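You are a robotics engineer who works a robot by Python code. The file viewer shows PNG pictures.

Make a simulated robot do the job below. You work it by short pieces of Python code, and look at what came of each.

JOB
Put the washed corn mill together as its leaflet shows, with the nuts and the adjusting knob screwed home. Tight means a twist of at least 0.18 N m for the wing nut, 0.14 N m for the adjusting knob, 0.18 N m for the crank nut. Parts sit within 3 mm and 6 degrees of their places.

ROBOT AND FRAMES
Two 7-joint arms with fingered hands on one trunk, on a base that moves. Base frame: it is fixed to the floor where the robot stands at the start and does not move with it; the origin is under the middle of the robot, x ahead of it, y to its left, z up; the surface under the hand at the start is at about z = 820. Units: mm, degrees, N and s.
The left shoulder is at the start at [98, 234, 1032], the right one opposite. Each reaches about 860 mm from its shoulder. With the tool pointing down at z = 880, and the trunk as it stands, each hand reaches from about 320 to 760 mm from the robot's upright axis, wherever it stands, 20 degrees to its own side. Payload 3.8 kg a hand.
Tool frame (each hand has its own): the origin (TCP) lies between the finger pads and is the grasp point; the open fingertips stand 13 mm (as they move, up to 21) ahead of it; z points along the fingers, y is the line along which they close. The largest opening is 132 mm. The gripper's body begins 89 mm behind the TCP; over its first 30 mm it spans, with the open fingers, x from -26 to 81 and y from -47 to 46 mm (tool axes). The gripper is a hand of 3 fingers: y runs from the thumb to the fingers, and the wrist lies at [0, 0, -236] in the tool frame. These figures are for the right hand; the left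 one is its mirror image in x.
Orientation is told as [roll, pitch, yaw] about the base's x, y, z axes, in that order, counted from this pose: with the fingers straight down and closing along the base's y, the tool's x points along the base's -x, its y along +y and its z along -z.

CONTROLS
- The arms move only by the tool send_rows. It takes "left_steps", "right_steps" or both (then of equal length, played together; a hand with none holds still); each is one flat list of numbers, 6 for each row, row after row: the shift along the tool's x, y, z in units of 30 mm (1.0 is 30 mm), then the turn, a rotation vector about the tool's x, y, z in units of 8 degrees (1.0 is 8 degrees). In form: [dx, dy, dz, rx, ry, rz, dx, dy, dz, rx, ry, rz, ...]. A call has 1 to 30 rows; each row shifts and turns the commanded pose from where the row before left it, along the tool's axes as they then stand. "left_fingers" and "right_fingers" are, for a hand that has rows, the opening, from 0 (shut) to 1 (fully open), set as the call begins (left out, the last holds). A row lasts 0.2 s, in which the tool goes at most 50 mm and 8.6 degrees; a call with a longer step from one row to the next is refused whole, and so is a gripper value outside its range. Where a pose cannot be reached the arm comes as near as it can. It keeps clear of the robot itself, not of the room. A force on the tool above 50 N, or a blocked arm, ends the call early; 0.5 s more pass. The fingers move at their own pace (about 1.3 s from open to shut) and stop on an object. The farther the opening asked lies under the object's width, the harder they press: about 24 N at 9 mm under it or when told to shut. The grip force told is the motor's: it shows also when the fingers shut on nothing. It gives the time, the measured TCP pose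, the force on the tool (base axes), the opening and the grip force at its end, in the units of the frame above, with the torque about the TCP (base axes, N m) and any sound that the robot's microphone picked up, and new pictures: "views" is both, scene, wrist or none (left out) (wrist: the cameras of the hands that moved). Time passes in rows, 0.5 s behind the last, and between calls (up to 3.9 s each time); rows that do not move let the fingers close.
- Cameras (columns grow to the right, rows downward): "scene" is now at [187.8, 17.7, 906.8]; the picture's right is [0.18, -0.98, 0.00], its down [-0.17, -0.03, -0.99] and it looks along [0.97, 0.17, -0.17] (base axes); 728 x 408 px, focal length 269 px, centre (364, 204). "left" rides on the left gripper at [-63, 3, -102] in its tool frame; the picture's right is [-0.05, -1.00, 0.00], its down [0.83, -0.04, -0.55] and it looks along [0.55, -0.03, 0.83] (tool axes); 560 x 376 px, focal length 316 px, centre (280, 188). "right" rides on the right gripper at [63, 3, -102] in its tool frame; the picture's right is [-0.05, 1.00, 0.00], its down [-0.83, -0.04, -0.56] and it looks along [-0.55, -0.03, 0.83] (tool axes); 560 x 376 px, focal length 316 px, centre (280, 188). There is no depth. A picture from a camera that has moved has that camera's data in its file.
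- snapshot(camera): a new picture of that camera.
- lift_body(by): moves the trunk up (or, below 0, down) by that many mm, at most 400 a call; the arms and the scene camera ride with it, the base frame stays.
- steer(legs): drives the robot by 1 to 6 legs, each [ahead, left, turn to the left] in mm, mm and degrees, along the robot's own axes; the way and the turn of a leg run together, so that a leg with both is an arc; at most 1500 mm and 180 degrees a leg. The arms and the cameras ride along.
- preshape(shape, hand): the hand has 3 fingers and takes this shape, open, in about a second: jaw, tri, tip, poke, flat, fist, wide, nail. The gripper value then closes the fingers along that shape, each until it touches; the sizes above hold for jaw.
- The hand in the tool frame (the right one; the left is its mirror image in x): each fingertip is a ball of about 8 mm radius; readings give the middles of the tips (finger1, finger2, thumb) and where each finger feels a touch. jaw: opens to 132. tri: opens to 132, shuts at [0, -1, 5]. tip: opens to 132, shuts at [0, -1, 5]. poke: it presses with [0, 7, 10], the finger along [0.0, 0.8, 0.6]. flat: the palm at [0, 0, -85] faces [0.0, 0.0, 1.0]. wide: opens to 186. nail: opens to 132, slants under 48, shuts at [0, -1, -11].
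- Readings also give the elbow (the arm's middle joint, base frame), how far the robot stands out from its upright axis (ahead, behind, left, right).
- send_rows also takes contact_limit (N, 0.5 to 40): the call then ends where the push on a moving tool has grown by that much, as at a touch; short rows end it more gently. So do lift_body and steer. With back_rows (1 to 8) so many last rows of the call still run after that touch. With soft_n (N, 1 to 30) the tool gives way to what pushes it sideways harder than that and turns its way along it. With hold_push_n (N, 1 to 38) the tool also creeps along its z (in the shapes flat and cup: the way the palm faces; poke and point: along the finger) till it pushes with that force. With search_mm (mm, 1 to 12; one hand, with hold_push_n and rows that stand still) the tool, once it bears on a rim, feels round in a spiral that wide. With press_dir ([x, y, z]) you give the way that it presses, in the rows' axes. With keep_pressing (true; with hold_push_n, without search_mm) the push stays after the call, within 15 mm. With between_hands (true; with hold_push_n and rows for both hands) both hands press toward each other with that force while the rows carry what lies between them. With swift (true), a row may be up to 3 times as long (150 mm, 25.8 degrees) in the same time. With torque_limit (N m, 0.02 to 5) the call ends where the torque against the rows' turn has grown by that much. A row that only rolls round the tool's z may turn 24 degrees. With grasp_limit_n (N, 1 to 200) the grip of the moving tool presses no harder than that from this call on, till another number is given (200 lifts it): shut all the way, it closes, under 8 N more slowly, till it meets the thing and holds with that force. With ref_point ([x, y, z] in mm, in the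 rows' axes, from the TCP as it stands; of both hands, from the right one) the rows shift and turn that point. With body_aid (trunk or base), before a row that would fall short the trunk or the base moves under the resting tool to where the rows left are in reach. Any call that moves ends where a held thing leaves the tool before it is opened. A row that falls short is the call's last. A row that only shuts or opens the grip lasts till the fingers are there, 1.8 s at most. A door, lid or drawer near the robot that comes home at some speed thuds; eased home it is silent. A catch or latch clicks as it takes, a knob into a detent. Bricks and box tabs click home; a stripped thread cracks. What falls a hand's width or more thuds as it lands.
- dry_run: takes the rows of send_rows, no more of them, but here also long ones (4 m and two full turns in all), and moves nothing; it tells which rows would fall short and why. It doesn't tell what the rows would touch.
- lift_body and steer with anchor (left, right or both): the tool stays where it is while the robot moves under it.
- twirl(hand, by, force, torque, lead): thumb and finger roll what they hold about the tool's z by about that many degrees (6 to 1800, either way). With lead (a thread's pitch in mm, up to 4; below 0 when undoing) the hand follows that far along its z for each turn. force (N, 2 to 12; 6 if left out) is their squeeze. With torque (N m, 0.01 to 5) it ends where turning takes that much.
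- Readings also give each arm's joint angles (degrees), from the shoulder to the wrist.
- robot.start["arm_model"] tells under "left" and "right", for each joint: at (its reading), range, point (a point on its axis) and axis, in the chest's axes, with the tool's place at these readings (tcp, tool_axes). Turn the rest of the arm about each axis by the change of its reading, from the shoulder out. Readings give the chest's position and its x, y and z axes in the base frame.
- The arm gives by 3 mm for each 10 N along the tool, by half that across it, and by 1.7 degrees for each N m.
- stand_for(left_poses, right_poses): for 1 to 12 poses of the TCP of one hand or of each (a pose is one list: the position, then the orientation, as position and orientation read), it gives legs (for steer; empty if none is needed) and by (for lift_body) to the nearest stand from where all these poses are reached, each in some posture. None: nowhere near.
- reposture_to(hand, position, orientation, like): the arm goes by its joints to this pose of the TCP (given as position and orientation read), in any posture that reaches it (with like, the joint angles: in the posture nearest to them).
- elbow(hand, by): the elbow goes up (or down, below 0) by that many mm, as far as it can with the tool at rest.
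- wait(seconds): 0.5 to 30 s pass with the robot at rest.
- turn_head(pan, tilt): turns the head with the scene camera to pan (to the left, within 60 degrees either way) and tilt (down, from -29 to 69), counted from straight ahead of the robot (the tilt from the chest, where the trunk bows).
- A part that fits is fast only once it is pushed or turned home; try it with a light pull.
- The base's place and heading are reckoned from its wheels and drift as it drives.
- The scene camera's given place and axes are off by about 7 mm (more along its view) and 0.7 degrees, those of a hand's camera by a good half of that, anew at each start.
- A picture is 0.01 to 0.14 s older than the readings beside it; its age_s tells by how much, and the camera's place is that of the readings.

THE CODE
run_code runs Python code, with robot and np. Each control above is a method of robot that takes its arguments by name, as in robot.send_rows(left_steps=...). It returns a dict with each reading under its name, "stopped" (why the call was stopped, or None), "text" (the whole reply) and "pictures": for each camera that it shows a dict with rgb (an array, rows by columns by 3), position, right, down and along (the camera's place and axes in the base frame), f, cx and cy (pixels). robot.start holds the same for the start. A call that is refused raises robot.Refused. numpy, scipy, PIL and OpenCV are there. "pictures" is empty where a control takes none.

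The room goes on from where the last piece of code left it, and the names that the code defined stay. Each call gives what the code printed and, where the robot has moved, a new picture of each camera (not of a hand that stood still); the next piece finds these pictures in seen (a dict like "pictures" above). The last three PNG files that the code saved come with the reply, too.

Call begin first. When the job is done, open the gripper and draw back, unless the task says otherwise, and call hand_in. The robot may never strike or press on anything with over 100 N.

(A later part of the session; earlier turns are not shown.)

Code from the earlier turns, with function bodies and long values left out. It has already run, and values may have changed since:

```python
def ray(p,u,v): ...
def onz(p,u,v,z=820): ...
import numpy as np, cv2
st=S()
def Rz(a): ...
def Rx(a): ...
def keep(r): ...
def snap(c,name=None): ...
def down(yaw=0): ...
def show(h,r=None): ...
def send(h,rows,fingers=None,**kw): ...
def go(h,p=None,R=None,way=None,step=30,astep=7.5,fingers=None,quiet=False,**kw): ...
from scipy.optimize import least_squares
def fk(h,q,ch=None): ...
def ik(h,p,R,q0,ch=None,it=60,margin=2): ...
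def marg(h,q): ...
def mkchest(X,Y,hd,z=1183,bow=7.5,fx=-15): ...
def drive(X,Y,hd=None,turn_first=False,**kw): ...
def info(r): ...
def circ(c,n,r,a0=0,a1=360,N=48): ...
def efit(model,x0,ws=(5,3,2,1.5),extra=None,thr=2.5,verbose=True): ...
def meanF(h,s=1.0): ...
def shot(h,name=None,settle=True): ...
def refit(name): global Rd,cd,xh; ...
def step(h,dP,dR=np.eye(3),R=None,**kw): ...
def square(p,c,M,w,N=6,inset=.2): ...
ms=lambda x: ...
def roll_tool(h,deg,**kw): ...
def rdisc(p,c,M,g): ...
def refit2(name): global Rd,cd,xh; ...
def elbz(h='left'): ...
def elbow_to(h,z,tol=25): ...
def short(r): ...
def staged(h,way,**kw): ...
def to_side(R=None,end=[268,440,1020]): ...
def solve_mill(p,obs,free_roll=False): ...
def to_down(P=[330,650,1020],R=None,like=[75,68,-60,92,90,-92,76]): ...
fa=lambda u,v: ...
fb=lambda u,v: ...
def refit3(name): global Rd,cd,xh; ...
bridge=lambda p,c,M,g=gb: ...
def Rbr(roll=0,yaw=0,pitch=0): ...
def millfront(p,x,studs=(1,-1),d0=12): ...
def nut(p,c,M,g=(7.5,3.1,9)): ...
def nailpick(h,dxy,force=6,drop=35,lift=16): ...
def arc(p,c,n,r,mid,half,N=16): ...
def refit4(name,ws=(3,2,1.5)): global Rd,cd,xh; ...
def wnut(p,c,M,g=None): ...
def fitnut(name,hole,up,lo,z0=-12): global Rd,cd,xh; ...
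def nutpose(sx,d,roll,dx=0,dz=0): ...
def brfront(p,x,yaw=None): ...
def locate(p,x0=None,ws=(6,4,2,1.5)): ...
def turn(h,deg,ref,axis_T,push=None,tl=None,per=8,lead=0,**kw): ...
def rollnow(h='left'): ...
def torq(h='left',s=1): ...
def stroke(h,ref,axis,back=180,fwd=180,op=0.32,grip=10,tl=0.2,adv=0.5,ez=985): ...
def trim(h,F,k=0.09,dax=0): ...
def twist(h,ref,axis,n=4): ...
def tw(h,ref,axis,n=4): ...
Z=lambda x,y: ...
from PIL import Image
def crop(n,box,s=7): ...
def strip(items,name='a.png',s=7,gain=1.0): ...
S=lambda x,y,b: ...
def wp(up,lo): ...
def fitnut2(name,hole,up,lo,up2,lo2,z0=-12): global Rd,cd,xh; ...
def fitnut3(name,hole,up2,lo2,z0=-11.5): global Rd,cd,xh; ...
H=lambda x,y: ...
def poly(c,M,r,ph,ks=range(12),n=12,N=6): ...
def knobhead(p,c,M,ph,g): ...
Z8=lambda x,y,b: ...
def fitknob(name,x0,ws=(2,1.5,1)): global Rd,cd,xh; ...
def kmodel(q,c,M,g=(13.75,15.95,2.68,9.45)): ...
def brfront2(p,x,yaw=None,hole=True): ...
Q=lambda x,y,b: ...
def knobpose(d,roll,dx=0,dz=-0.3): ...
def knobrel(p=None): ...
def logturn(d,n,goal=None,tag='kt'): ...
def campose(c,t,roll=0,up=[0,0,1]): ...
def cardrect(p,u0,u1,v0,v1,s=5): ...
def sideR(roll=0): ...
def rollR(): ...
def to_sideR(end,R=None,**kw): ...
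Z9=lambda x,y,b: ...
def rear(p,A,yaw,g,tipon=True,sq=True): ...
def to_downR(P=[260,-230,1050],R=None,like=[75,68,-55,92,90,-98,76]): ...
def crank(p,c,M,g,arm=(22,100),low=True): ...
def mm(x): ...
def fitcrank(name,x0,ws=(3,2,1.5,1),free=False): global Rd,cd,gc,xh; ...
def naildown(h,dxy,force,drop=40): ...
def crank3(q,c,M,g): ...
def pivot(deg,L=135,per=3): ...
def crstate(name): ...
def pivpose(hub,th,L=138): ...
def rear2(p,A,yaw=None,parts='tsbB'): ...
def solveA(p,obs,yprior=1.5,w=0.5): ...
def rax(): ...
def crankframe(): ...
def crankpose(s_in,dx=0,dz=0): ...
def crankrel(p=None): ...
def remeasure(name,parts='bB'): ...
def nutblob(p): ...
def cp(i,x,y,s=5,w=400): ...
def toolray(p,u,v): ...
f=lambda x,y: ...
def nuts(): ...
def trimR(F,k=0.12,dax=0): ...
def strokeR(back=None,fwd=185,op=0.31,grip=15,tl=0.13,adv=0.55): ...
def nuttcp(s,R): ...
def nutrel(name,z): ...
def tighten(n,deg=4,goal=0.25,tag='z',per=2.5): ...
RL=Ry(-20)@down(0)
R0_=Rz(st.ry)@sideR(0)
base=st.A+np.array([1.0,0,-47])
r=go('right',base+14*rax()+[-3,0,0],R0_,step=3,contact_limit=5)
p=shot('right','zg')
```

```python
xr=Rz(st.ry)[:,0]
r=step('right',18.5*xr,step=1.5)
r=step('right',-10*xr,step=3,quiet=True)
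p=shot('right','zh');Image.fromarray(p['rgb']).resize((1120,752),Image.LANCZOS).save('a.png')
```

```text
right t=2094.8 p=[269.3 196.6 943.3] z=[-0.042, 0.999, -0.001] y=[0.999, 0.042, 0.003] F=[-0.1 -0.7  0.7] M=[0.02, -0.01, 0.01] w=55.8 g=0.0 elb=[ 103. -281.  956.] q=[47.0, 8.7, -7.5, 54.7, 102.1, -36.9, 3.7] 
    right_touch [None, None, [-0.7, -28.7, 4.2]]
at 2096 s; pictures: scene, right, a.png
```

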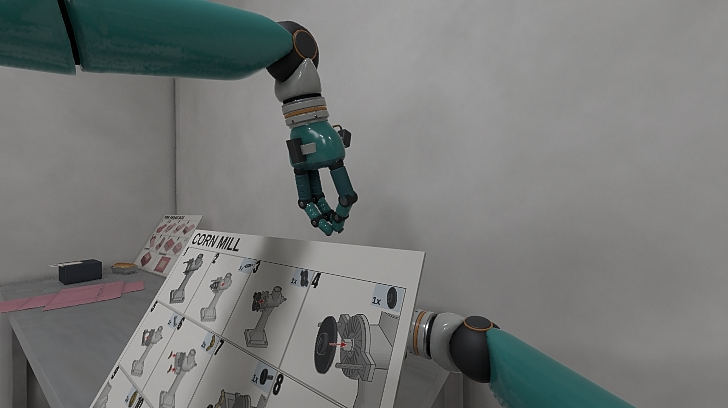

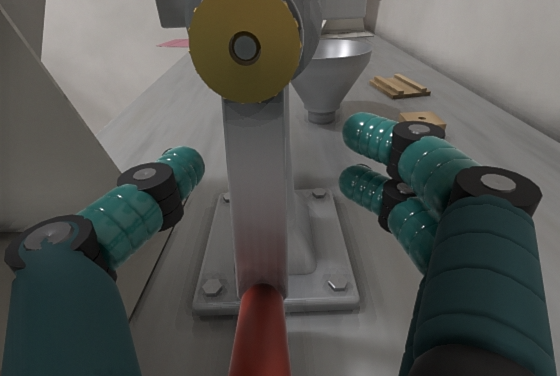

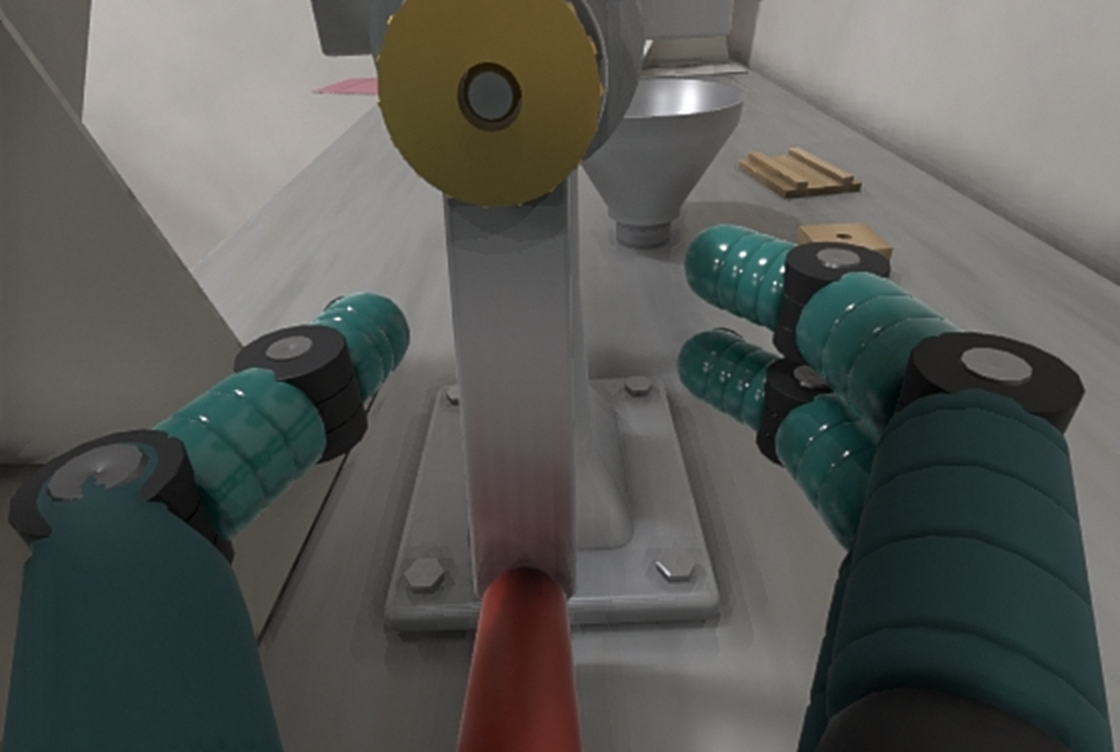

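```python
r=step('right',-50*rax()-8*xr,step=8,quiet=True)
r=go('right',way=[([258,110,985],R0_),([285,0,1030],sideR(0))],step=20,fingers=0.15);info(r)
p=shot('left','lb5',settle=False)
r=go('left',[195,200,1150],RL,step=15);p=shot('left','lb6')
r=go('left',way=[([60,180,1160],RL),([-100,200,1150],RL),([-172,223,1075],down(-10))],step=25,fingers=0.27);info(r)
strip([('lb5',(0,5,150,150)),('lb6',(90,0,240,145))],'a.png',5,1.2)
```

```text
right t=2100.6 p=[ 284.9    1.2 1030.3] z=[0.003, 1.0, 0.003] y=[1.0, -0.003, -0.004] F=[-0.7  0.1  0.8] M=[-0.01, -0.02, 0.02] w=20.4 g=0.1 elb=[ 132. -478.  941.] q=[24.1, 34.8, -6.0, 101.3, 95.3, -35.8, 39.7] 
  > right joints allow a turn about the tool's z of: [180.0, -210.0]
left t=2102.3 p=[ 194.9  198.8 1149.9] z=[0.349, -0.005, -0.937] y=[-0.005, 1.0, -0.007] F=[0.2 0.2 0. ] M=[0.0, 0.01, -0.02] w=0.0 g=5.4 elb=[-168.  172. 1267.] q=[103.1, 32.5, -57.5, 50.7, 87.5, -89.8, 89.9] 
left t=2107.2 p=[-173.   224.2 1078. ] z=[-0.004, 0.006, -1.0] y=[0.17, 0.985, 0.005] F=[ 0.2  0.4 -0.1] M=[0.01, 0.01, 0.0] w=33.6 g=0.2 elb=[-464.  246. 1249.] q=[75.0, 85.6, -47.4, 116.6, 104.9, -101.1, 90.2] 
  > left joints allow a turn about the tool's z of: [260.0, -80.0]
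at 2107 s; pictures: scene, right, left, a.png
```

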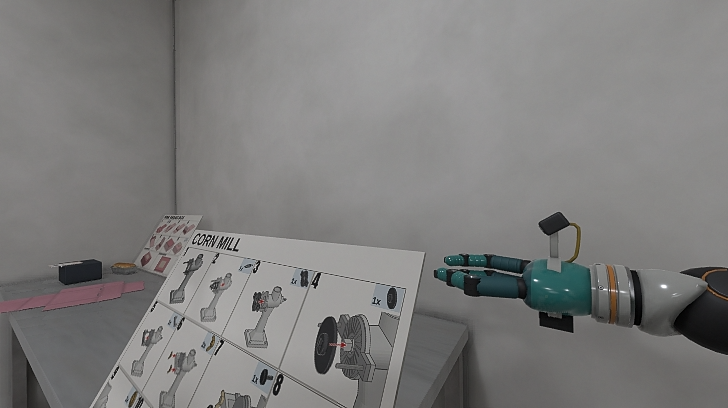

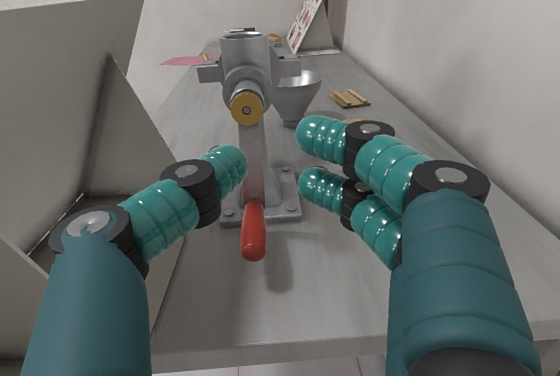

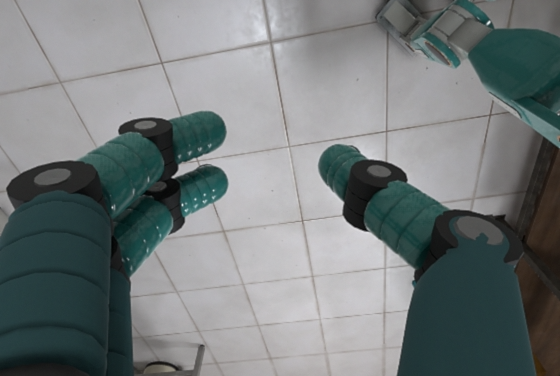

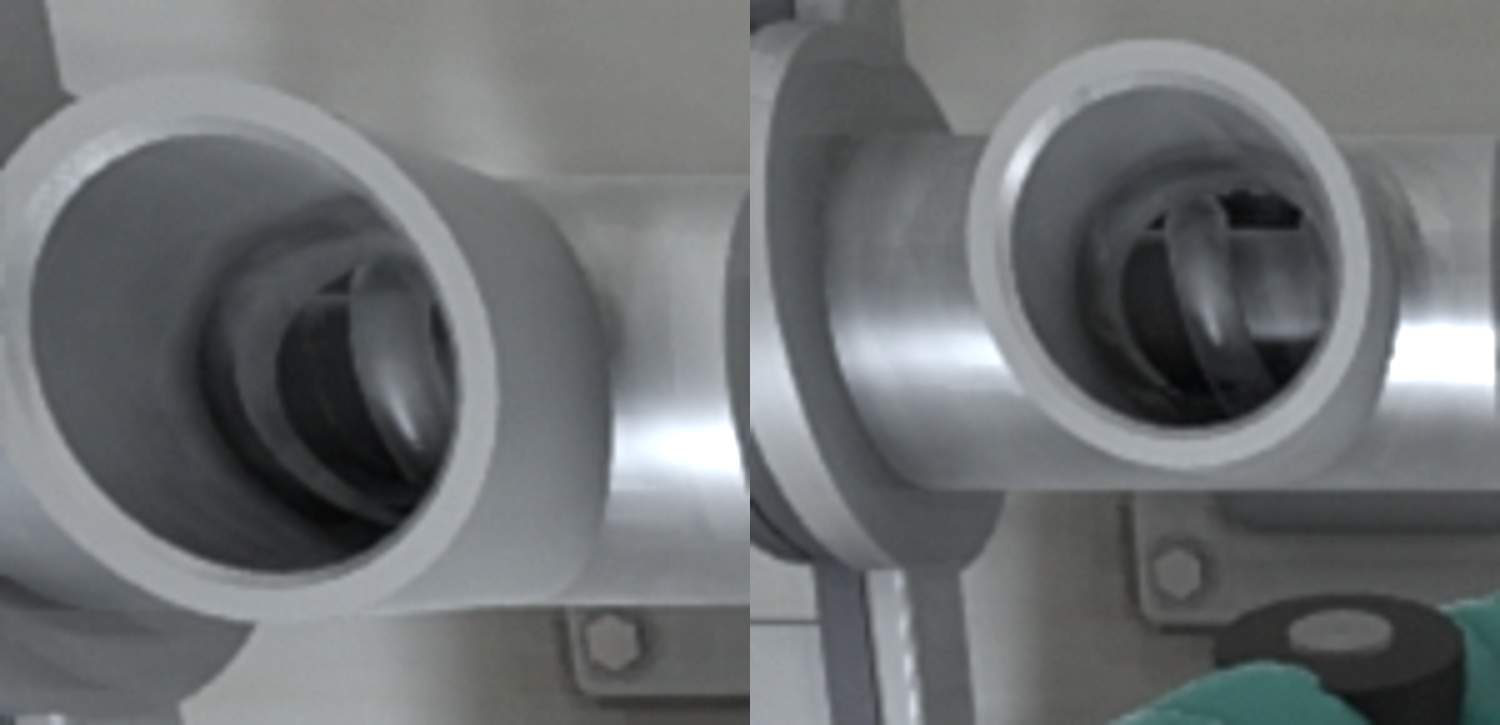

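```python
def cpx(box,s,x,y,x0=0): return (box[0]+(x-x0)/s-0.5,box[1]+y/s-0.5)
o5=[cpx((0,5),5,*u) for u in [(190,75),(497,400),(300,620),(380,160),(100,550),(440,555),(60,105)]]
o6=[cpx((90,0),5,*u,750) for u in [(1150,40),(1371,280),(1185,469),(970,235),(1300,105),(1040,405),(1320,410),(1030,90)]]
i5=[cpx((0,5),5,*u) for u in [(190,135),(30,310),(290,570),(100,495),(80,180)]]
i6=[cpx((90,0),5,*u,750) for u in [(1155,86),(1011,240),(1185,425),(1060,365),(1050,130)]]
def rres(p,us,c,r): return [np.linalg.norm(onz(p,*u,c[2])[:2]-c[:2])-r for u in us]
p5,p6=st.pics['lb5'],st.pics['lb6']
f=lambda x:np.r_[rres(p5,o5,x[:3],x[3]),rres(p6,o6,x[:3],x[3]),rres(p5,i5,x[:3]-[0,0,1.5],x[4]),rres(p6,i6,x[:3]-[0,0,1.5],x[4])]
s=least_squares(f,[249,288,1040,25,20]);print(s.x,s.fun.round(1));st.TH=s.x[:3].copy();print(Rz(st.ry).T@(st.TH-st.A))
p=shot('right','hp0');Image.fromarray(p['rgb']).resize((1120,752),Image.LANCZOS).save('b.png')
strip([('zh',(285,30,385,130))],'a.png',9,1.2)
```

```text
[ 250.8  267.7 1042.1   26.2   21.2] [-0.2  0.2  0.1 -0.7 -0.7  0.4  0.2  0.1  0.1  0.3 -0.  -0.1  0.1  0.2 -0.  -0.2 -0.2 -0.1  0.5  0.1  0.1  0.2 -0.6 -0.4  0.6]
[ 0.8 86.4 52.5]
at 2108 s; pictures: scene, b.png, a.png
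```

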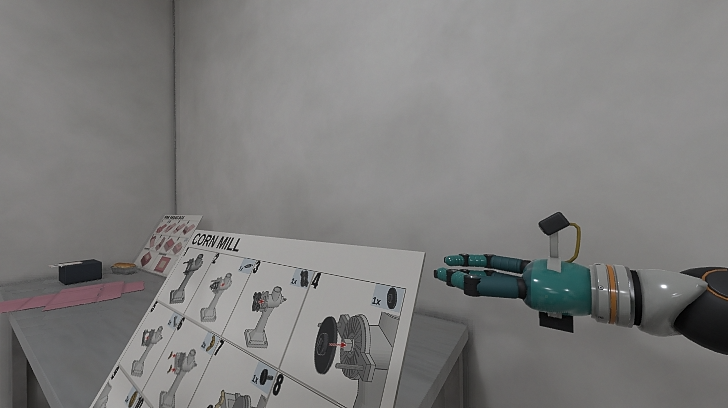

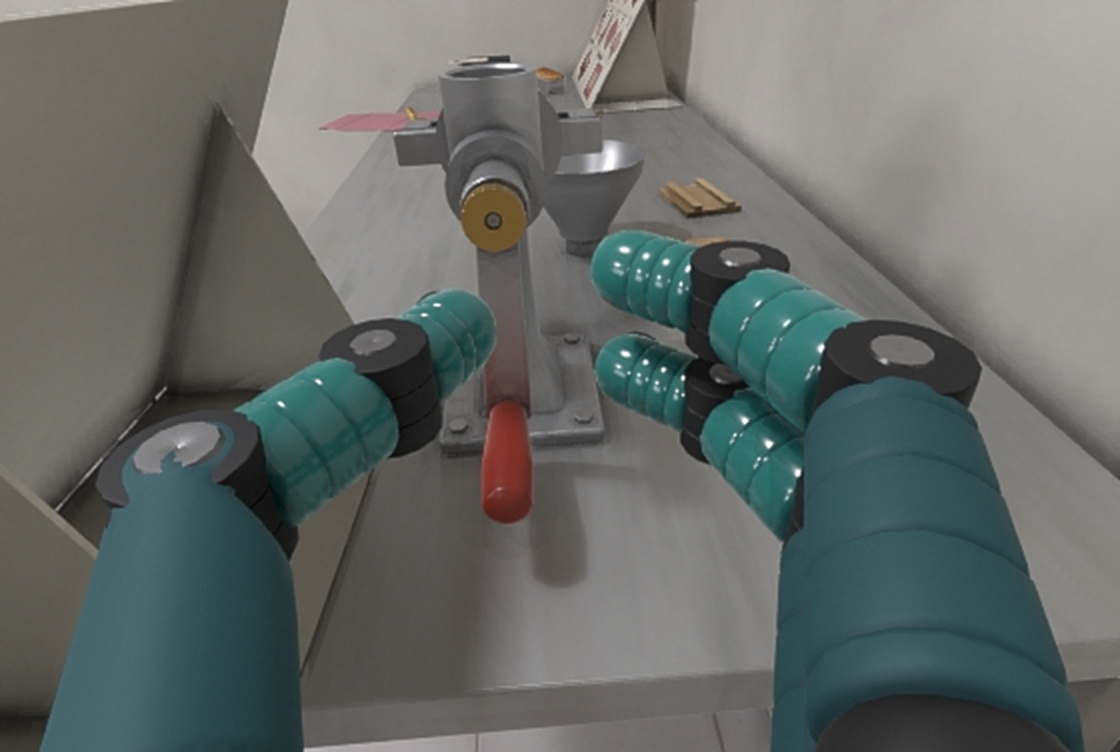

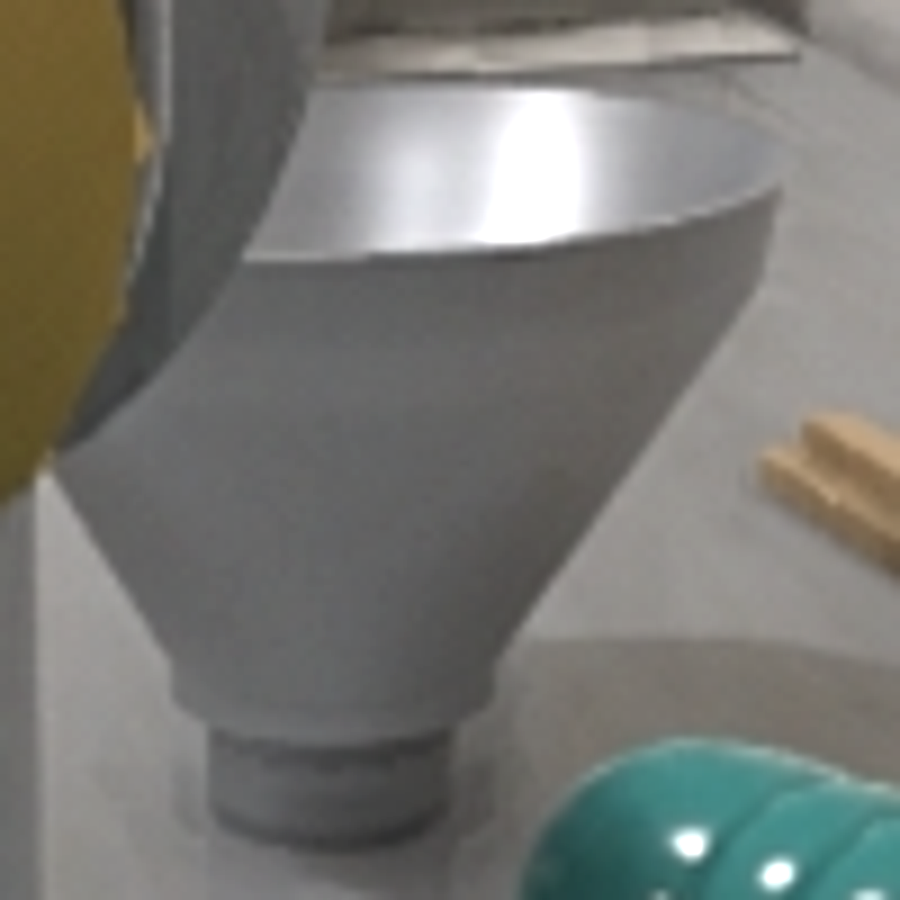

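```python
p=st.pics['zh'];c=lambda x,y:cpx((285,30),9,x,y)
B=onz(p,*c(328,806),819.5);print('base',B,'front',onz(p,*c(325,848),819.5))
def hp(x,y):
    o,d=ray(p,*c(x,y));t=(B[1]-o[1])/d[1];X=o+d*t;return (X-B).round(1)
for n,u in dict(spL=(208,800),spR=(450,795),shL=(172,692),shR=(495,688),neckR=(497,660),bandlo=(762,278),rim=(784,160)).items(): print(n,hp(*u))
for Yb in (480,540,600):
  ch=mkchest(-300,Yb,48)
  for P in ([309,539,905],[309,539,1150],[251,268,1150],[251,268,1110]):
    q,e=ik('right',P,down(-90),[100,76,-100,75,112,-85,65],ch);print(Yb,P,np.round(q),round(e,1),np.round(marg('right',q).min()),fk('right',q,ch)[2][3].round())
```

```text
base [305.7 554.2 819.5] front [303.9 536.  819.5]
spL [-20.4   0.    1.6]
spR [20.6  0.   1.4]
shL [-26.6   0.   20.8]
shR [27.   0.  19.9]
neckR [27.1  0.  24.7]
bandlo [63.6  0.  83.4]
rim [ 65.    0.  100.2]
480 [309, 539, 905] [  93.   83. -103.   95.  103.  -65.   74.] 0.0 44.0 [ 207.  285. 1261.]
480 [309, 539, 1150] [118.  87. -96.  86. 112. -98.  70.] 0.0 17.0 [ 181.  274. 1334.]
480 [251, 268, 1150] [ 118.  131.  -88.  109.  107. -113.   52.] 0.0 2.0 [  61.   73. 1262.]
480 [251, 268, 1110] [ 114.  134.  -91.  113.  106. -105.   51.] 0.0 10.0 [  48.   65. 1262.]
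540 [309, 539, 905] [  92.   93. -104.  101.  101.  -64.   70.] 0.0 43.0 [ 192.  295. 1269.]
540 [309, 539, 1150] [ 118.   97.  -95.   92.  111. -100.   67.] 0.0 15.0 [ 168.  283. 1324.]
540 [251, 268, 1150] [ 111.  138.  -83.  105.  106. -113.   40.] 0.0 2.0 [  26.  114. 1263.]
540 [251, 268, 1110] [ 112.  141.  -90.  109.  104. -107.   40.] 0.0 6.0 [  17.  108. 1252.]
600 [309, 539, 905] [  90.  101. -106.  105.  101.  -62.   65.] 0.1 39.0 [ 170.  310. 1275.]
600 [309, 539, 1150] [ 118.  106.  -94.   96.  109. -103.   62.] 0.0 12.0 [ 149.  297. 1311.]
600 [251, 268, 1150] [ 107.  143.  -82.   99.  104. -113.   29.] 0.0 2.0 [  -1.  163. 1264.]
600 [251, 268, 1110] [ 111.  145.  -90.  103.  101. -109.   29.] 1.5 2.0 [  -6.  158. 1246.]
at 2108 s; pictures: none, as the robot has not moved
```

```python
out=[]
for hd in (48,35,20):
 for Xb in (-300,-360,-420):
  for Yb in (300,400,500,600,700):
    ch=mkchest(Xb,Yb,hd);m=[];q=[100,76,-100,75,112,-85,65];el=[]
    for P in ([306,554,905],[306,554,1150],[251,268,1155],[251,268,1110]):
        q,e=ik('right',P,down(-90),q,ch);mm=marg('right',q);m.append(round(min(mm.min(),mm[3]-8)-10*e));el.append(fk('right',q,ch)[2][3].round().tolist())
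    out.append((min(m),hd,Xb,Yb,m,el[0],el[3]))
for o in sorted(out,key=lambda o:-o[0])[:12]: print(o)
```

```text
(14, 20, -300, 500, [42, 16, 14, 22], [128.0, 327.0, 1218.0], [22.0, 77.0, 1321.0])
(13, 48, -300, 300, [42, 16, 13, 20], [191.0, 290.0, 1222.0], [146.0, -9.0, 1308.0])
(13, 20, -300, 600, [44, 16, 13, 20], [124.0, 335.0, 1235.0], [-17.0, 140.0, 1311.0])
(12, 20, -360, 600, [38, 12, 12, 20], [71.0, 383.0, 1210.0], [-32.0, 179.0, 1311.0])
(11, 35, -300, 400, [41, 17, 11, 21], [172.0, 300.0, 1225.0], [85.0, 21.0, 1315.0])
(11, 35, -360, 500, [43, 16, 11, 18], [121.0, 335.0, 1226.0], [8.0, 99.0, 1304.0])
(11, 20, -300, 700, [46, 16, 11, 18], [102.0, 361.0, 1244.0], [-41.0, 221.0, 1303.0])
(11, 20, -360, 700, [42, 15, 11, 18], [59.0, 405.0, 1222.0], [-45.0, 262.0, 1304.0])
(9, 35, -300, 500, [47, 18, 9, 16], [178.0, 304.0, 1245.0], [35.0, 68.0, 1293.0])
(9, 35, -420, 600, [41, 12, 9, 18], [61.0, 399.0, 1215.0], [-39.0, 211.0, 1302.0])
(8, 35, -360, 600, [45, 14, 8, 15], [111.0, 350.0, 1241.0], [-25.0, 167.0, 1291.0])
(8, 35, -420, 700, [43, 13, 8, 16], [48.0, 430.0, 1227.0], [-42.0, 306.0, 1296.0])
at 2108 s; pictures: none, as the robot has not moved
```

```python
R=sideR(0)
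for P,Rr,ez in [([290,-30,1030],Rx(-20)@R,1030),([305,-80,1030],Rx(-42)@R,1090),([325,-130,1025],Rx(-65)@R,1150),([320,-190,1030],down(-90),1180)]:
    if elbz('right')<ez-25: elbow_to('right',ez)
    r=go('right',P,Rr,step=20,astep=6)
    if short(r): info(r);break
r=keep(robot.turn_head(pan=0,tilt=22))
r=drive(-284,-290,48)
r=go('right',[430,-325,1075],down(-90),step=25);info(r)
```

```text
right t=2110.5 p=[ 289.8  -30.  1030.2] z=[0.002, 0.941, -0.339] y=[1.0, -0.001, 0.002] F=[-0.6 -0.4 -0.3] M=[0.02, -0.02, 0.0] w=20.4 g=0.1 elb=[ 232. -536. 1195.] q=[63.3, 80.9, -69.4, 109.3, 135.3, -6.3, 39.3] 
right t=2111.8 p=[ 305.7  -79.2 1030.2] z=[0.004, 0.744, -0.668] y=[1.0, -0.005, -0.0] F=[-0.3 -1.   0.4] M=[-0.01, -0.04, -0.01] w=20.4 g=0.1 elb=[ 223. -523. 1293.] q=[101.7, 86.8, -105.4, 109.0, 123.7, -22.7, 62.5] 
right t=2113.1 p=[ 324.7 -130.4 1024.8] z=[0.003, 0.416, -0.909] y=[1.0, 0.006, 0.006] F=[0.1 0.2 0.4] M=[0.03, 0.0, -0.01] w=20.4 g=0.2 elb=[ 223. -494. 1322.] q=[111.9, 82.1, -111.2, 100.8, 118.2, -48.9, 69.8] 
right t=2114.5 p=[ 320.2 -189.6 1033.7] z=[-0.002, 0.002, -1.0] y=[1.0, -0.002, -0.002] F=[-0.3  0.1  0.3] M=[-0.02, -0.0, 0.0] w=20.4 g=0.0 elb=[ 218. -457. 1349.] q=[120.0, 75.1, -117.8, 95.9, 116.5, -72.0, 74.1] 
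base [-282.7 -289.6   47.8] None [535.0, 280.0, 590.0, 536.0]
right t=2120.1 p=[ 429.3 -324.9 1081.4] z=[0.009, 0.011, -1.0] y=[1.0, 0.005, 0.009] F=[ 0.6 -1.3  0.2] M=[0.02, 0.04, 0.01] w=20.4 g=0.0 elb=[ 194. -513. 1329.] q=[117.2, 88.4, -118.6, 68.7, 116.6, -85.0, 43.3] 
  > right joints allow a turn about the tool's z of: [130.0, -210.0]
at 2120 s; pictures: scene, right, left
```

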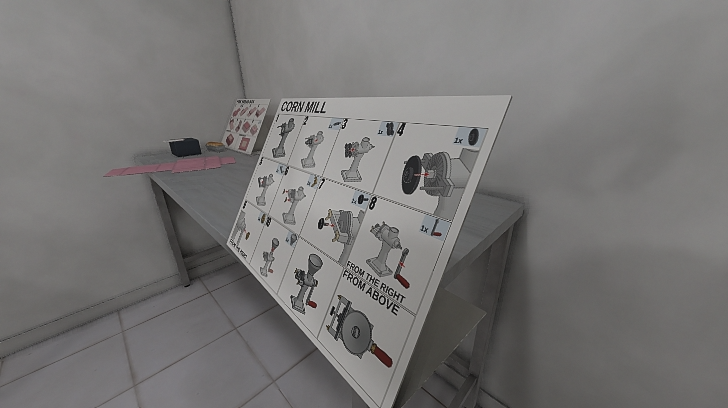

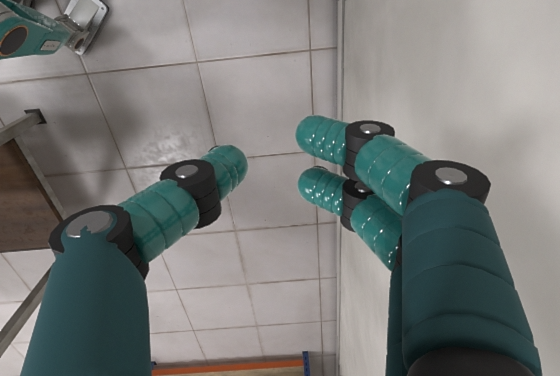

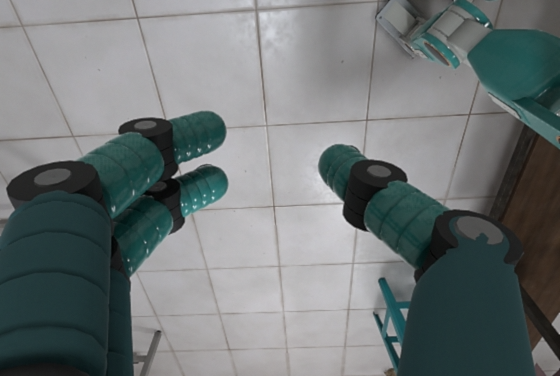

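```python
r=drive(-300,-200,48);r=drive(-300,310,48)
r=go('right',[400,275,1150],down(-90),step=25);info(r)
r=keep(robot.preshape(shape='wide',hand='right'));print(r['right_fingertips'],r['right_gripper_width'])
r=go('right',[251,268,1150],down(-90),step=20);info(r)
p=shot('right','hp1');Image.fromarray(p['rgb']).resize((1120,752),Image.LANCZOS).save('a.png')
```

```text
base [-301.1 -199.4   47.7] None [526.0, 280.0, 591.0, 609.0]
base [-294.5  312.8   48.1] None [524.0, 280.0, 589.0, 610.0]
right t=2126.5 p=[ 399.   273.3 1156.6] z=[0.016, 0.003, -1.0] y=[1.0, -0.0, 0.016] F=[ 0.4 -0.3 -0.2] M=[0.01, 0.03, 0.0] w=20.4 g=0.0 elb=[ 173.   81. 1344.] q=[125.1, 90.0, -114.5, 68.9, 113.3, -96.1, 46.3] 
  > right joints allow a turn about the tool's z of: [130.0, -220.0]
[[12.2, 97.6, -8.8], [-11.7, 97.0, -8.9], [-0.1, -98.8, -11.7]] 155.0
right t=2130.3 p=[ 250.2  270.2 1152.9] z=[-0.005, 0.003, -1.0] y=[1.0, 0.004, -0.005] F=[ 0.2  0.1 -0.3] M=[0.01, -0.0, -0.03] w=185.2 g=0.1 elb=[ 146.   -1. 1322.] q=[132.9, 105.9, -108.1, 107.6, 113.1, -100.7, 73.7] 
  > right joints allow a turn about the tool's z of: [100.0, -240.0]
at 2131 s; pictures: scene, right, left, a.png
```

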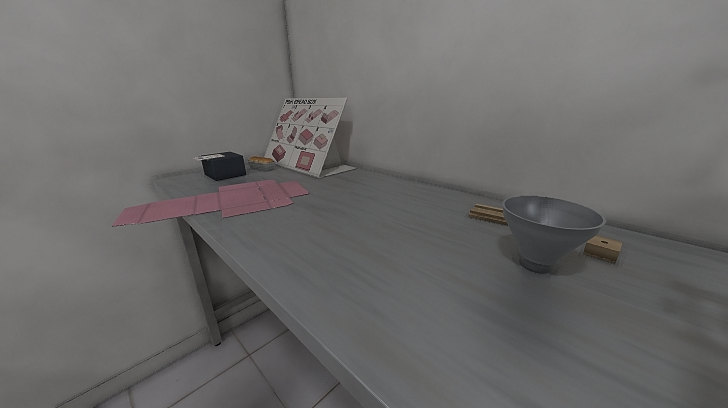

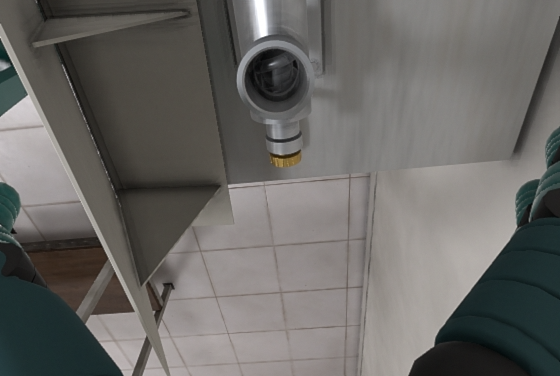

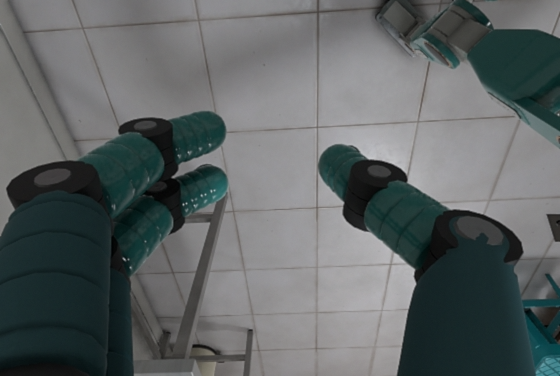

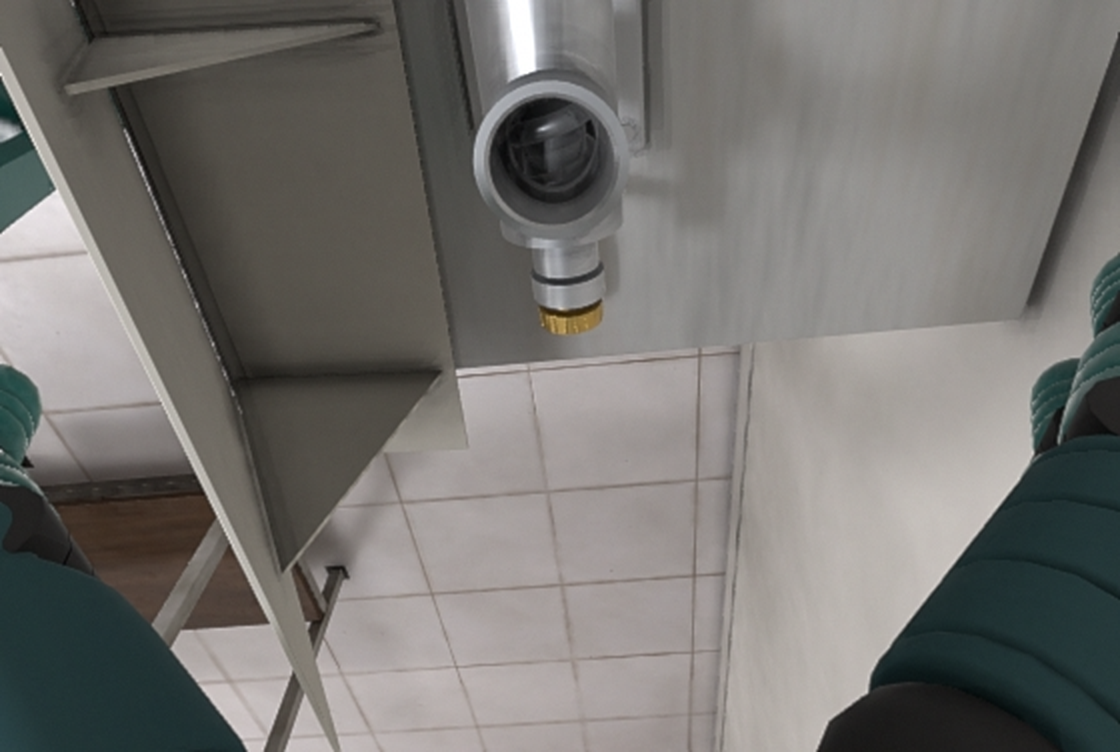

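```python
r=go('right',[251,268,1112],down(-90),step=10,fingers=0.82);print(r['right_fingertips'],r['right_gripper_width'])
p=shot('right','hp2');strip([('hp1',(226,30,326,130)),('hp2',(220,45,335,160))],'a.png',7,1.1)
r=go('right',way=[([251,275,1150],down(-90)),([306,545,1150],down(-90))],step=25);info(r)
r=go('right',[306,550,1000],down(-90),step=20,fingers=0.9);info(r)
p=shot('right','hp3');Image.fromarray(p['rgb']).resize((1120,752),Image.LANCZOS).save('b.png')
```

```text
right t=2132.2 p=[ 251.8  267.5 1111.2] z=[-0.002, 0.002, -1.0] y=[1.0, -0.005, -0.002] F=[ 0.2 -0.1  0.9] M=[0.0, 0.0, -0.01] w=153.4 g=0.0 elb=[ 142.   -8. 1316.] q=[128.4, 107.5, -109.7, 111.5, 110.3, -94.8, 74.1] 
[[11.5, 85.2, -1.4], [-12.4, 84.5, -1.6], [0.5, -84.9, -1.7]] 153.4
right t=2135.9 p=[ 307.1  546.5 1150.7] z=[-0.003, 0.0, -1.0] y=[1.0, -0.005, -0.003] F=[0.5 0.7 0.3] M=[-0.01, -0.01, 0.01] w=153.3 g=0.0 elb=[ 160.  288. 1351.] q=[118.7, 52.2, -108.2, 50.0, 123.7, -93.8, 65.1] 
  > right joints allow a turn about the tool's z of: [120.0, -240.0]
right t=2137.8 p=[305.2 548.9 998.2] z=[0.002, 0.0, -1.0] y=[1.0, 0.003, 0.002] F=[-0.6 -0.6 -0.1] M=[-0.02, -0.01, 0.0] w=166.4 g=0.0 elb=[ 183.  285. 1297.] q=[107.9, 53.3, -111.6, 62.6, 121.3, -74.9, 69.9] 
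  > right joints allow a turn about the tool's z of: [110.0, -240.0]
at 2138 s; pictures: scene, right, a.png, b.png
```

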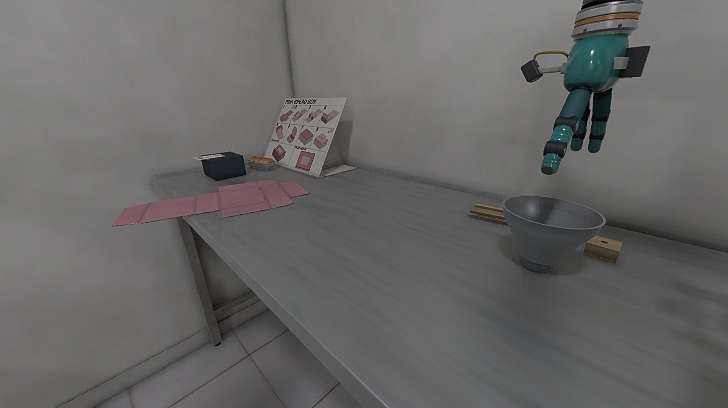

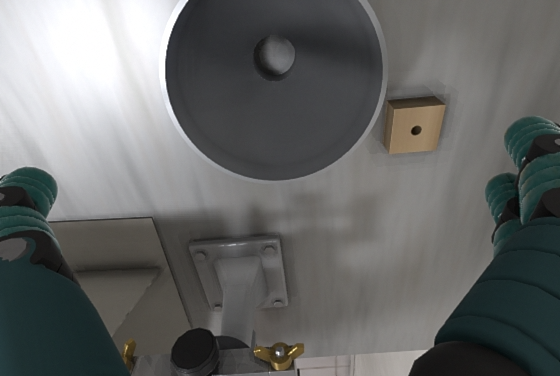

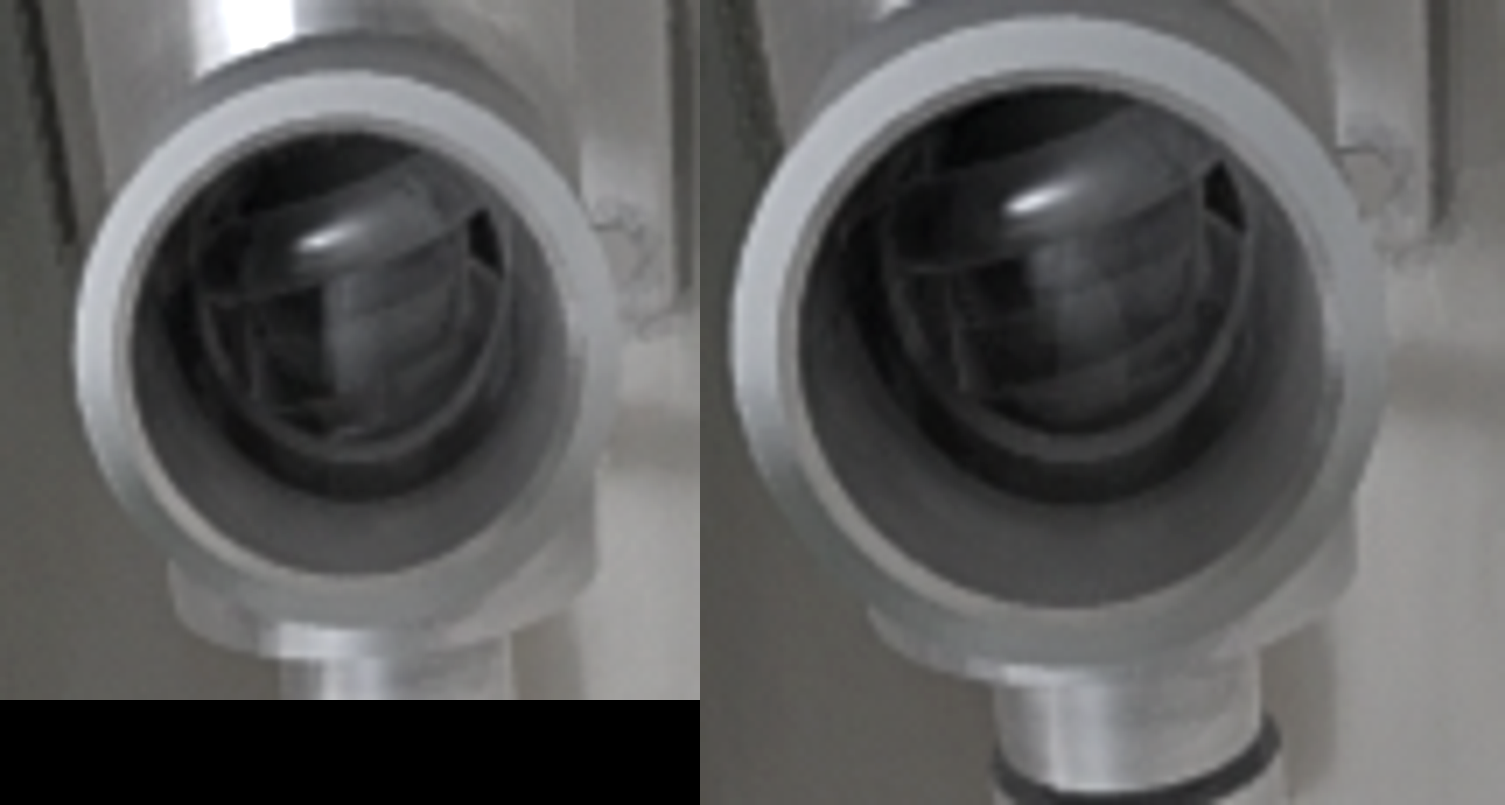

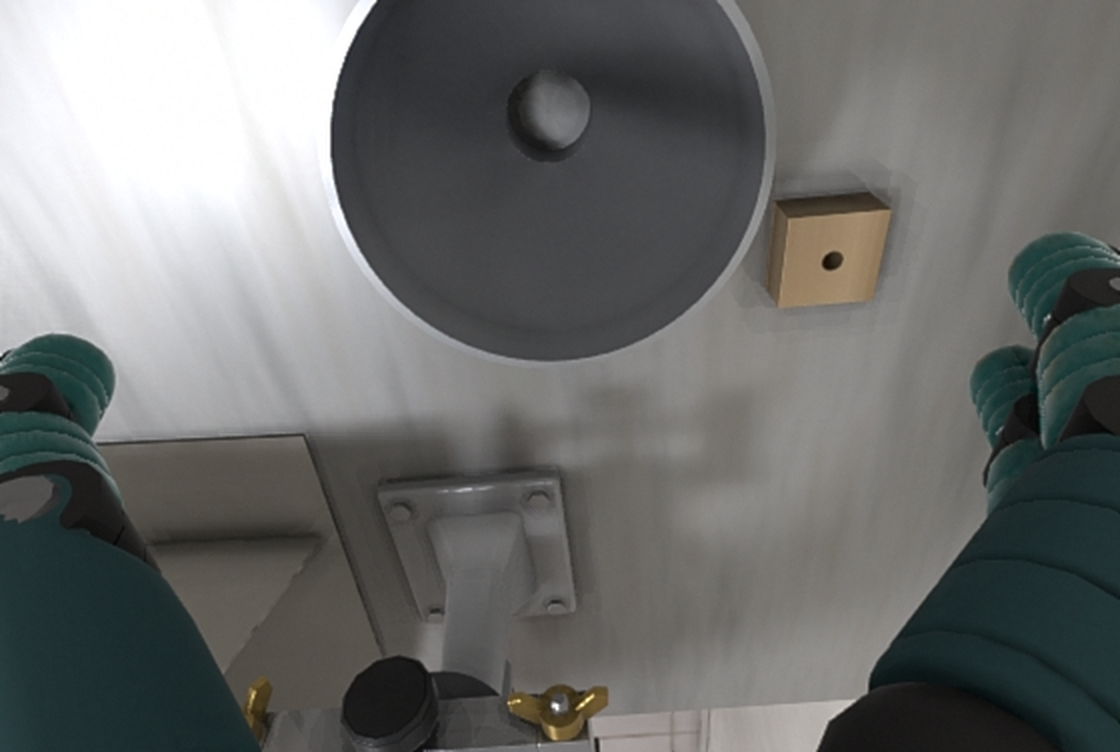

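```python
p1,p2,p3=st.pics['hp1'],st.pics['hp2'],st.pics['hp3'];Z=np.array([0,0,1.])
i1=[cpx((226,30),7,*u) for u in [(335,132),(132,350),(355,575),(568,355),(190,205),(510,205),(205,515),(505,515)]]
i2=[cpx((220,45),7,*u,700) for u in [(1050,86),(799,340),(1065,609),(1323,345),(870,170),(1245,165),(880,535),(1245,535)]]
f=lambda x:np.r_[rres(p1,i1,x[:3],x[3]),rres(p2,i2,x[:3],x[3]),(x[2]-1040.5)*0.3]
s=least_squares(f,[250,268,1040,21]);print(s.x,s.fun.round(1))
for p,i in ((p1,i1),(p2,i2)):
    s_=least_squares(lambda x:rres(p,i,np.array([x[0],x[1],1040.5]),x[2]),[250,268,21]);print(s_.x,p['tool'][0])
st.TH=np.array([s_.x[0],s_.x[1],1042.])
u3=[H(*u) for u in [(331,140),(377,0),(555,361),(764,130),(718,0)]]
s=least_squares(lambda x:rres(p3,u3,np.array([x[0],x[1],919.7]),x[2]),[306,554,62]);print(s.x,s.fun.round(1))
m=lambda x:[(p3,*circ(np.array([x[0],x[1],919.7]),Z,x[2],N=72))]
x=efit(m,s.x);print(x);st.HP=np.array([x[0],x[1],919.7]) if not isinstance(x,tuple) else None
print(onz(p3,*H(549,116),843),onz(p3,*H(555,107),819.5))
```

```text
[ 250.1  275.  1041.3   21.1] [ 0.3 -0.2 -0.3  0.3 -0.1  0.4 -0.6  0.3 -0.1  0.3  0.3 -0.4 -0.1 -0.4  0.5 -0.2  0.2]
[250.4 275.1  21.2] [ 249.6  270.5 1154.1]
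[249.7 274.5  21.2] [ 250.4  267.8 1111.8]
[306.4 556.5  62.5] [-0.2  0.1  0.1 -0.3  0.3]
fit n 58 med 0.122
[306.5 556.2  62.6]
[306.4 558.6 843. ] [308.8 557.2 819.5]
at 2138 s; pictures: none, as the robot has not moved
```

```python
r=go('right',[306.2,557,950],down(-90),step=12,fingers=0.84,quiet=True)
p=shot('right','hp4');x=efit(lambda x:[(p,*circ(np.array([x[0],x[1],x[2]]),Z,62.6,N=72))],[306.5,556.5,919.7]);print(x,p['tool'][0])
d=x-p['tool'][0]
r=step('right',[d[0]-0.3,d[1],d[2]-11],step=5,contact_limit=6);print(r['stopped'],r['right_fingertips'])
p=shot('right','hp5');Image.fromarray(p['rgb']).resize((1120,752),Image.LANCZOS).save('b.png')
q=snap('scene','hp5s');strip([('hp5s',(480,150,630,290))],'a.png',6,1.5)
```

```text
fit n 64 med 0.121
[306.1 556.  920.2] [305.9 556.5 951.7]
right t=2142.5 p=[306.9 555.6 908.1] z=[0.003, 0.0, -1.0] y=[1.0, 0.003, 0.003] F=[0.4 0.6 0.2] M=[0.0, 0.0, 0.0] w=158.2 g=0.1 elb=[ 189.  302. 1246.] q=[99.1, 48.5, -111.9, 59.2, 119.4, -66.9, 69.7] 
None [[11.5, 85.5, -1.9], [-11.9, 85.8, -2.2], [-0.4, -86.5, -3.0]]
at 2143 s; pictures: scene, right, b.png, a.png
```

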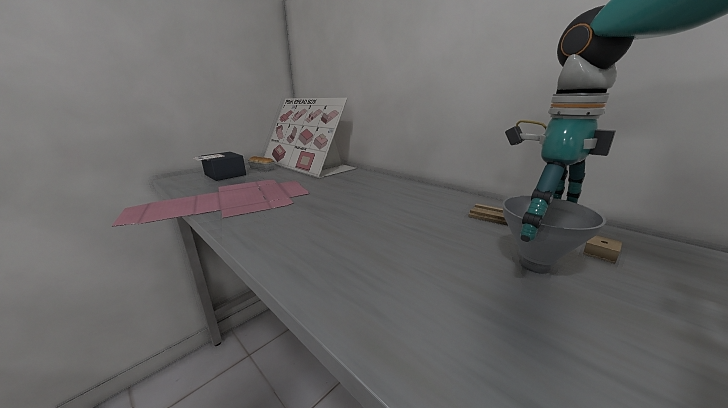

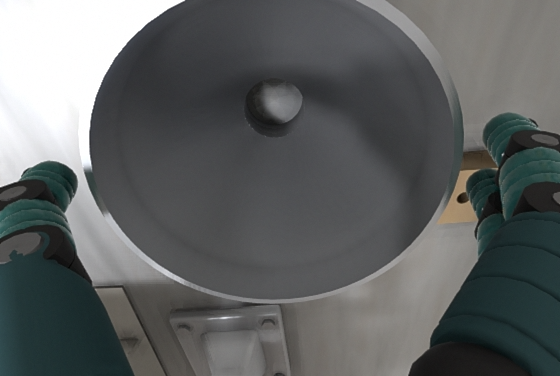

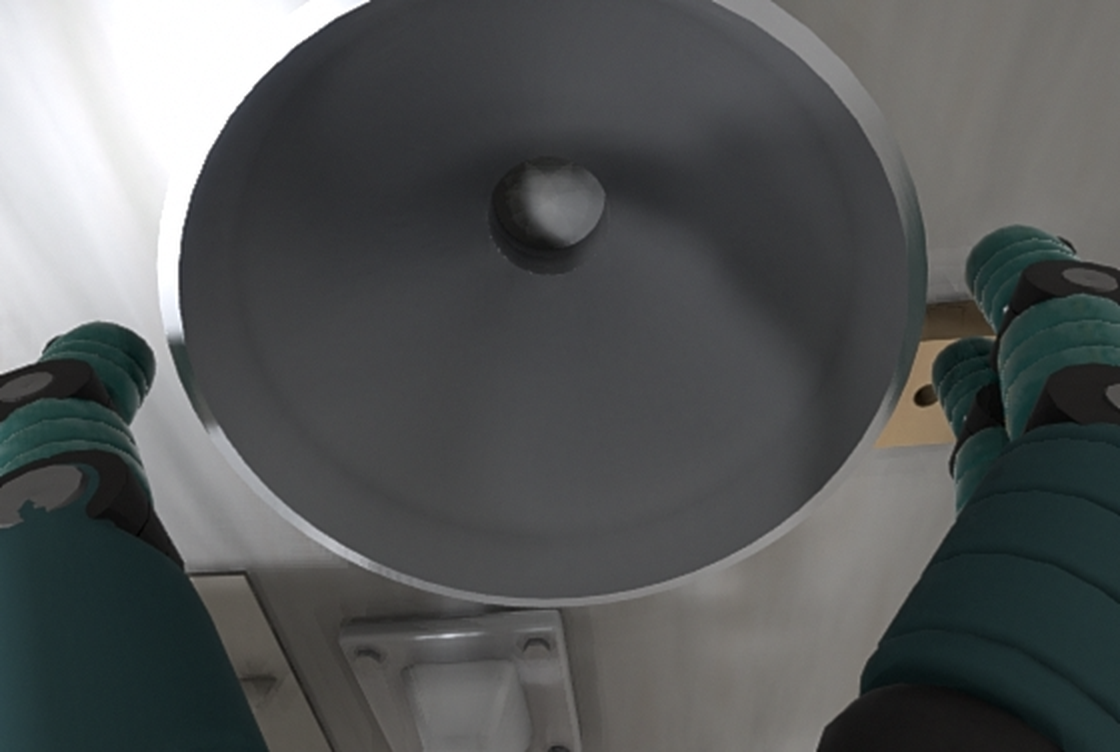

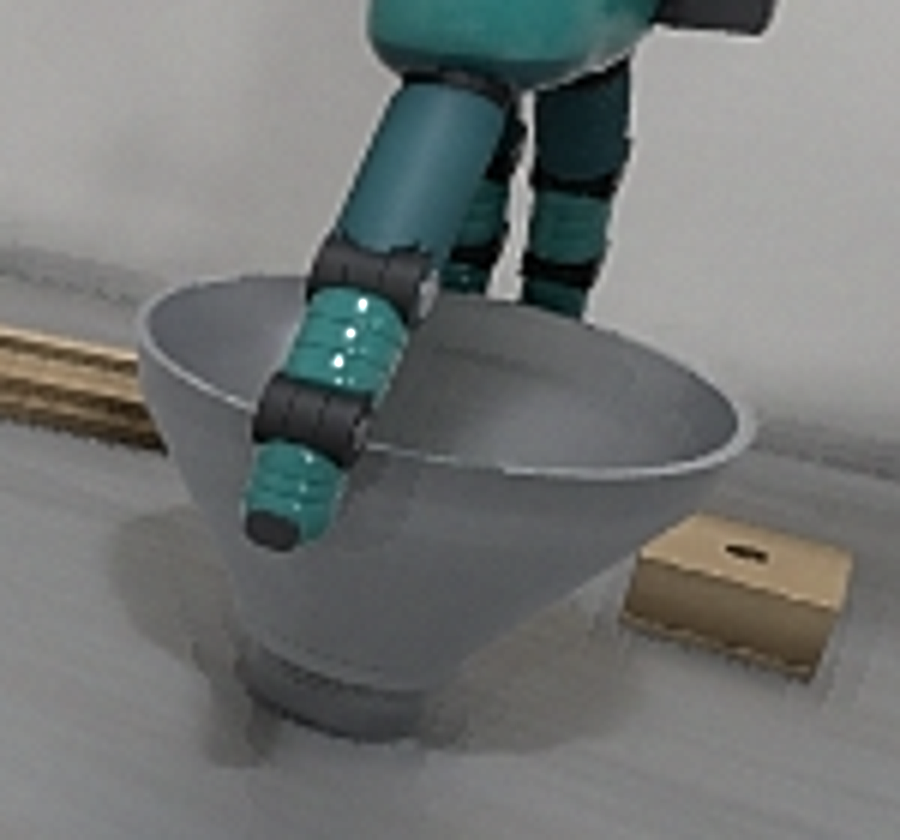

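```python
p=st.pics['hp5'];x=efit(lambda x:[(p,*circ(np.array([x[0],x[1],x[2]]),Z,62.6,N=72))],[306.5,556.5,919.7]);P,R=p['tool'];print(x,P,R.T@(x-P))
d=x-P
r=step('right',[d[0]+0.0,d[1],d[2]-8.5],step=2,quiet=True)
F0,M0=meanF('right',1.0);print('zero',F0,M0)
r=send('right',[[0]*6]*6,fingers=0,grasp_limit_n=6);show('right');print(r['right_fingertips'])
r=send('right',[[0]*6]*3,fingers=0,grasp_limit_n=12);show('right');print(r['right_fingertips'])
p=shot('right','hp6');Image.fromarray(p['rgb']).resize((1120,752),Image.LANCZOS).save('b.png')
q=snap('scene','hp6s');strip([('hp5s',(480,150,630,290)),('hp6s',(480,150,630,290))],'a.png',5,1.5)
```

```text
fit n 64 med 0.128
[306.9 556.1 920.1] [306.2 555.8 908.5] [  0.2   0.8 -11.6]
zero [-0.6  0.1 -0.2] [ 0. -0.  0.]
right t=2147.2 p=[307.7 556.2 911.2] z=[0.003, 0.002, -1.0] y=[1.0, 0.003, 0.003] F=[ 0.4 -0.1 -0.2] M=[0.02, 0.04, 0.02] w=122.4 g=5.8 elb=[ 187.  303. 1246.] q=[99.3, 48.7, -111.8, 59.3, 119.5, -67.3, 69.6] 
    right_touch [[9.9, 60.7, -7.1], [-9.2, 61.7, -6.8], [1.0, -62.8, -9.9]]
[[12.7, 67.3, 6.2], [-11.9, 67.0, 5.3], [-0.2, -72.3, 4.8]]
right t=2147.9 p=[306.7 556.6 911. ] z=[0.003, 0.0, -1.0] y=[1.0, 0.003, 0.003] F=[-0.1 -0.3 -0.4] M=[0.01, -0.01, -0.03] w=119.0 g=11.9 elb=[ 187.  303. 1246.] q=[99.3, 48.7, -111.8, 59.4, 119.4, -67.2, 69.7] 
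    right_touch [[12.0, 61.1, -4.7], [-10.1, 61.6, -5.0], [1.0, -62.8, -11.1]]
[[12.8, 66.3, 5.2], [-12.6, 65.8, 5.8], [0.3, -69.3, 3.2]]
at 2148 s; pictures: scene, right, b.png, a.png
```

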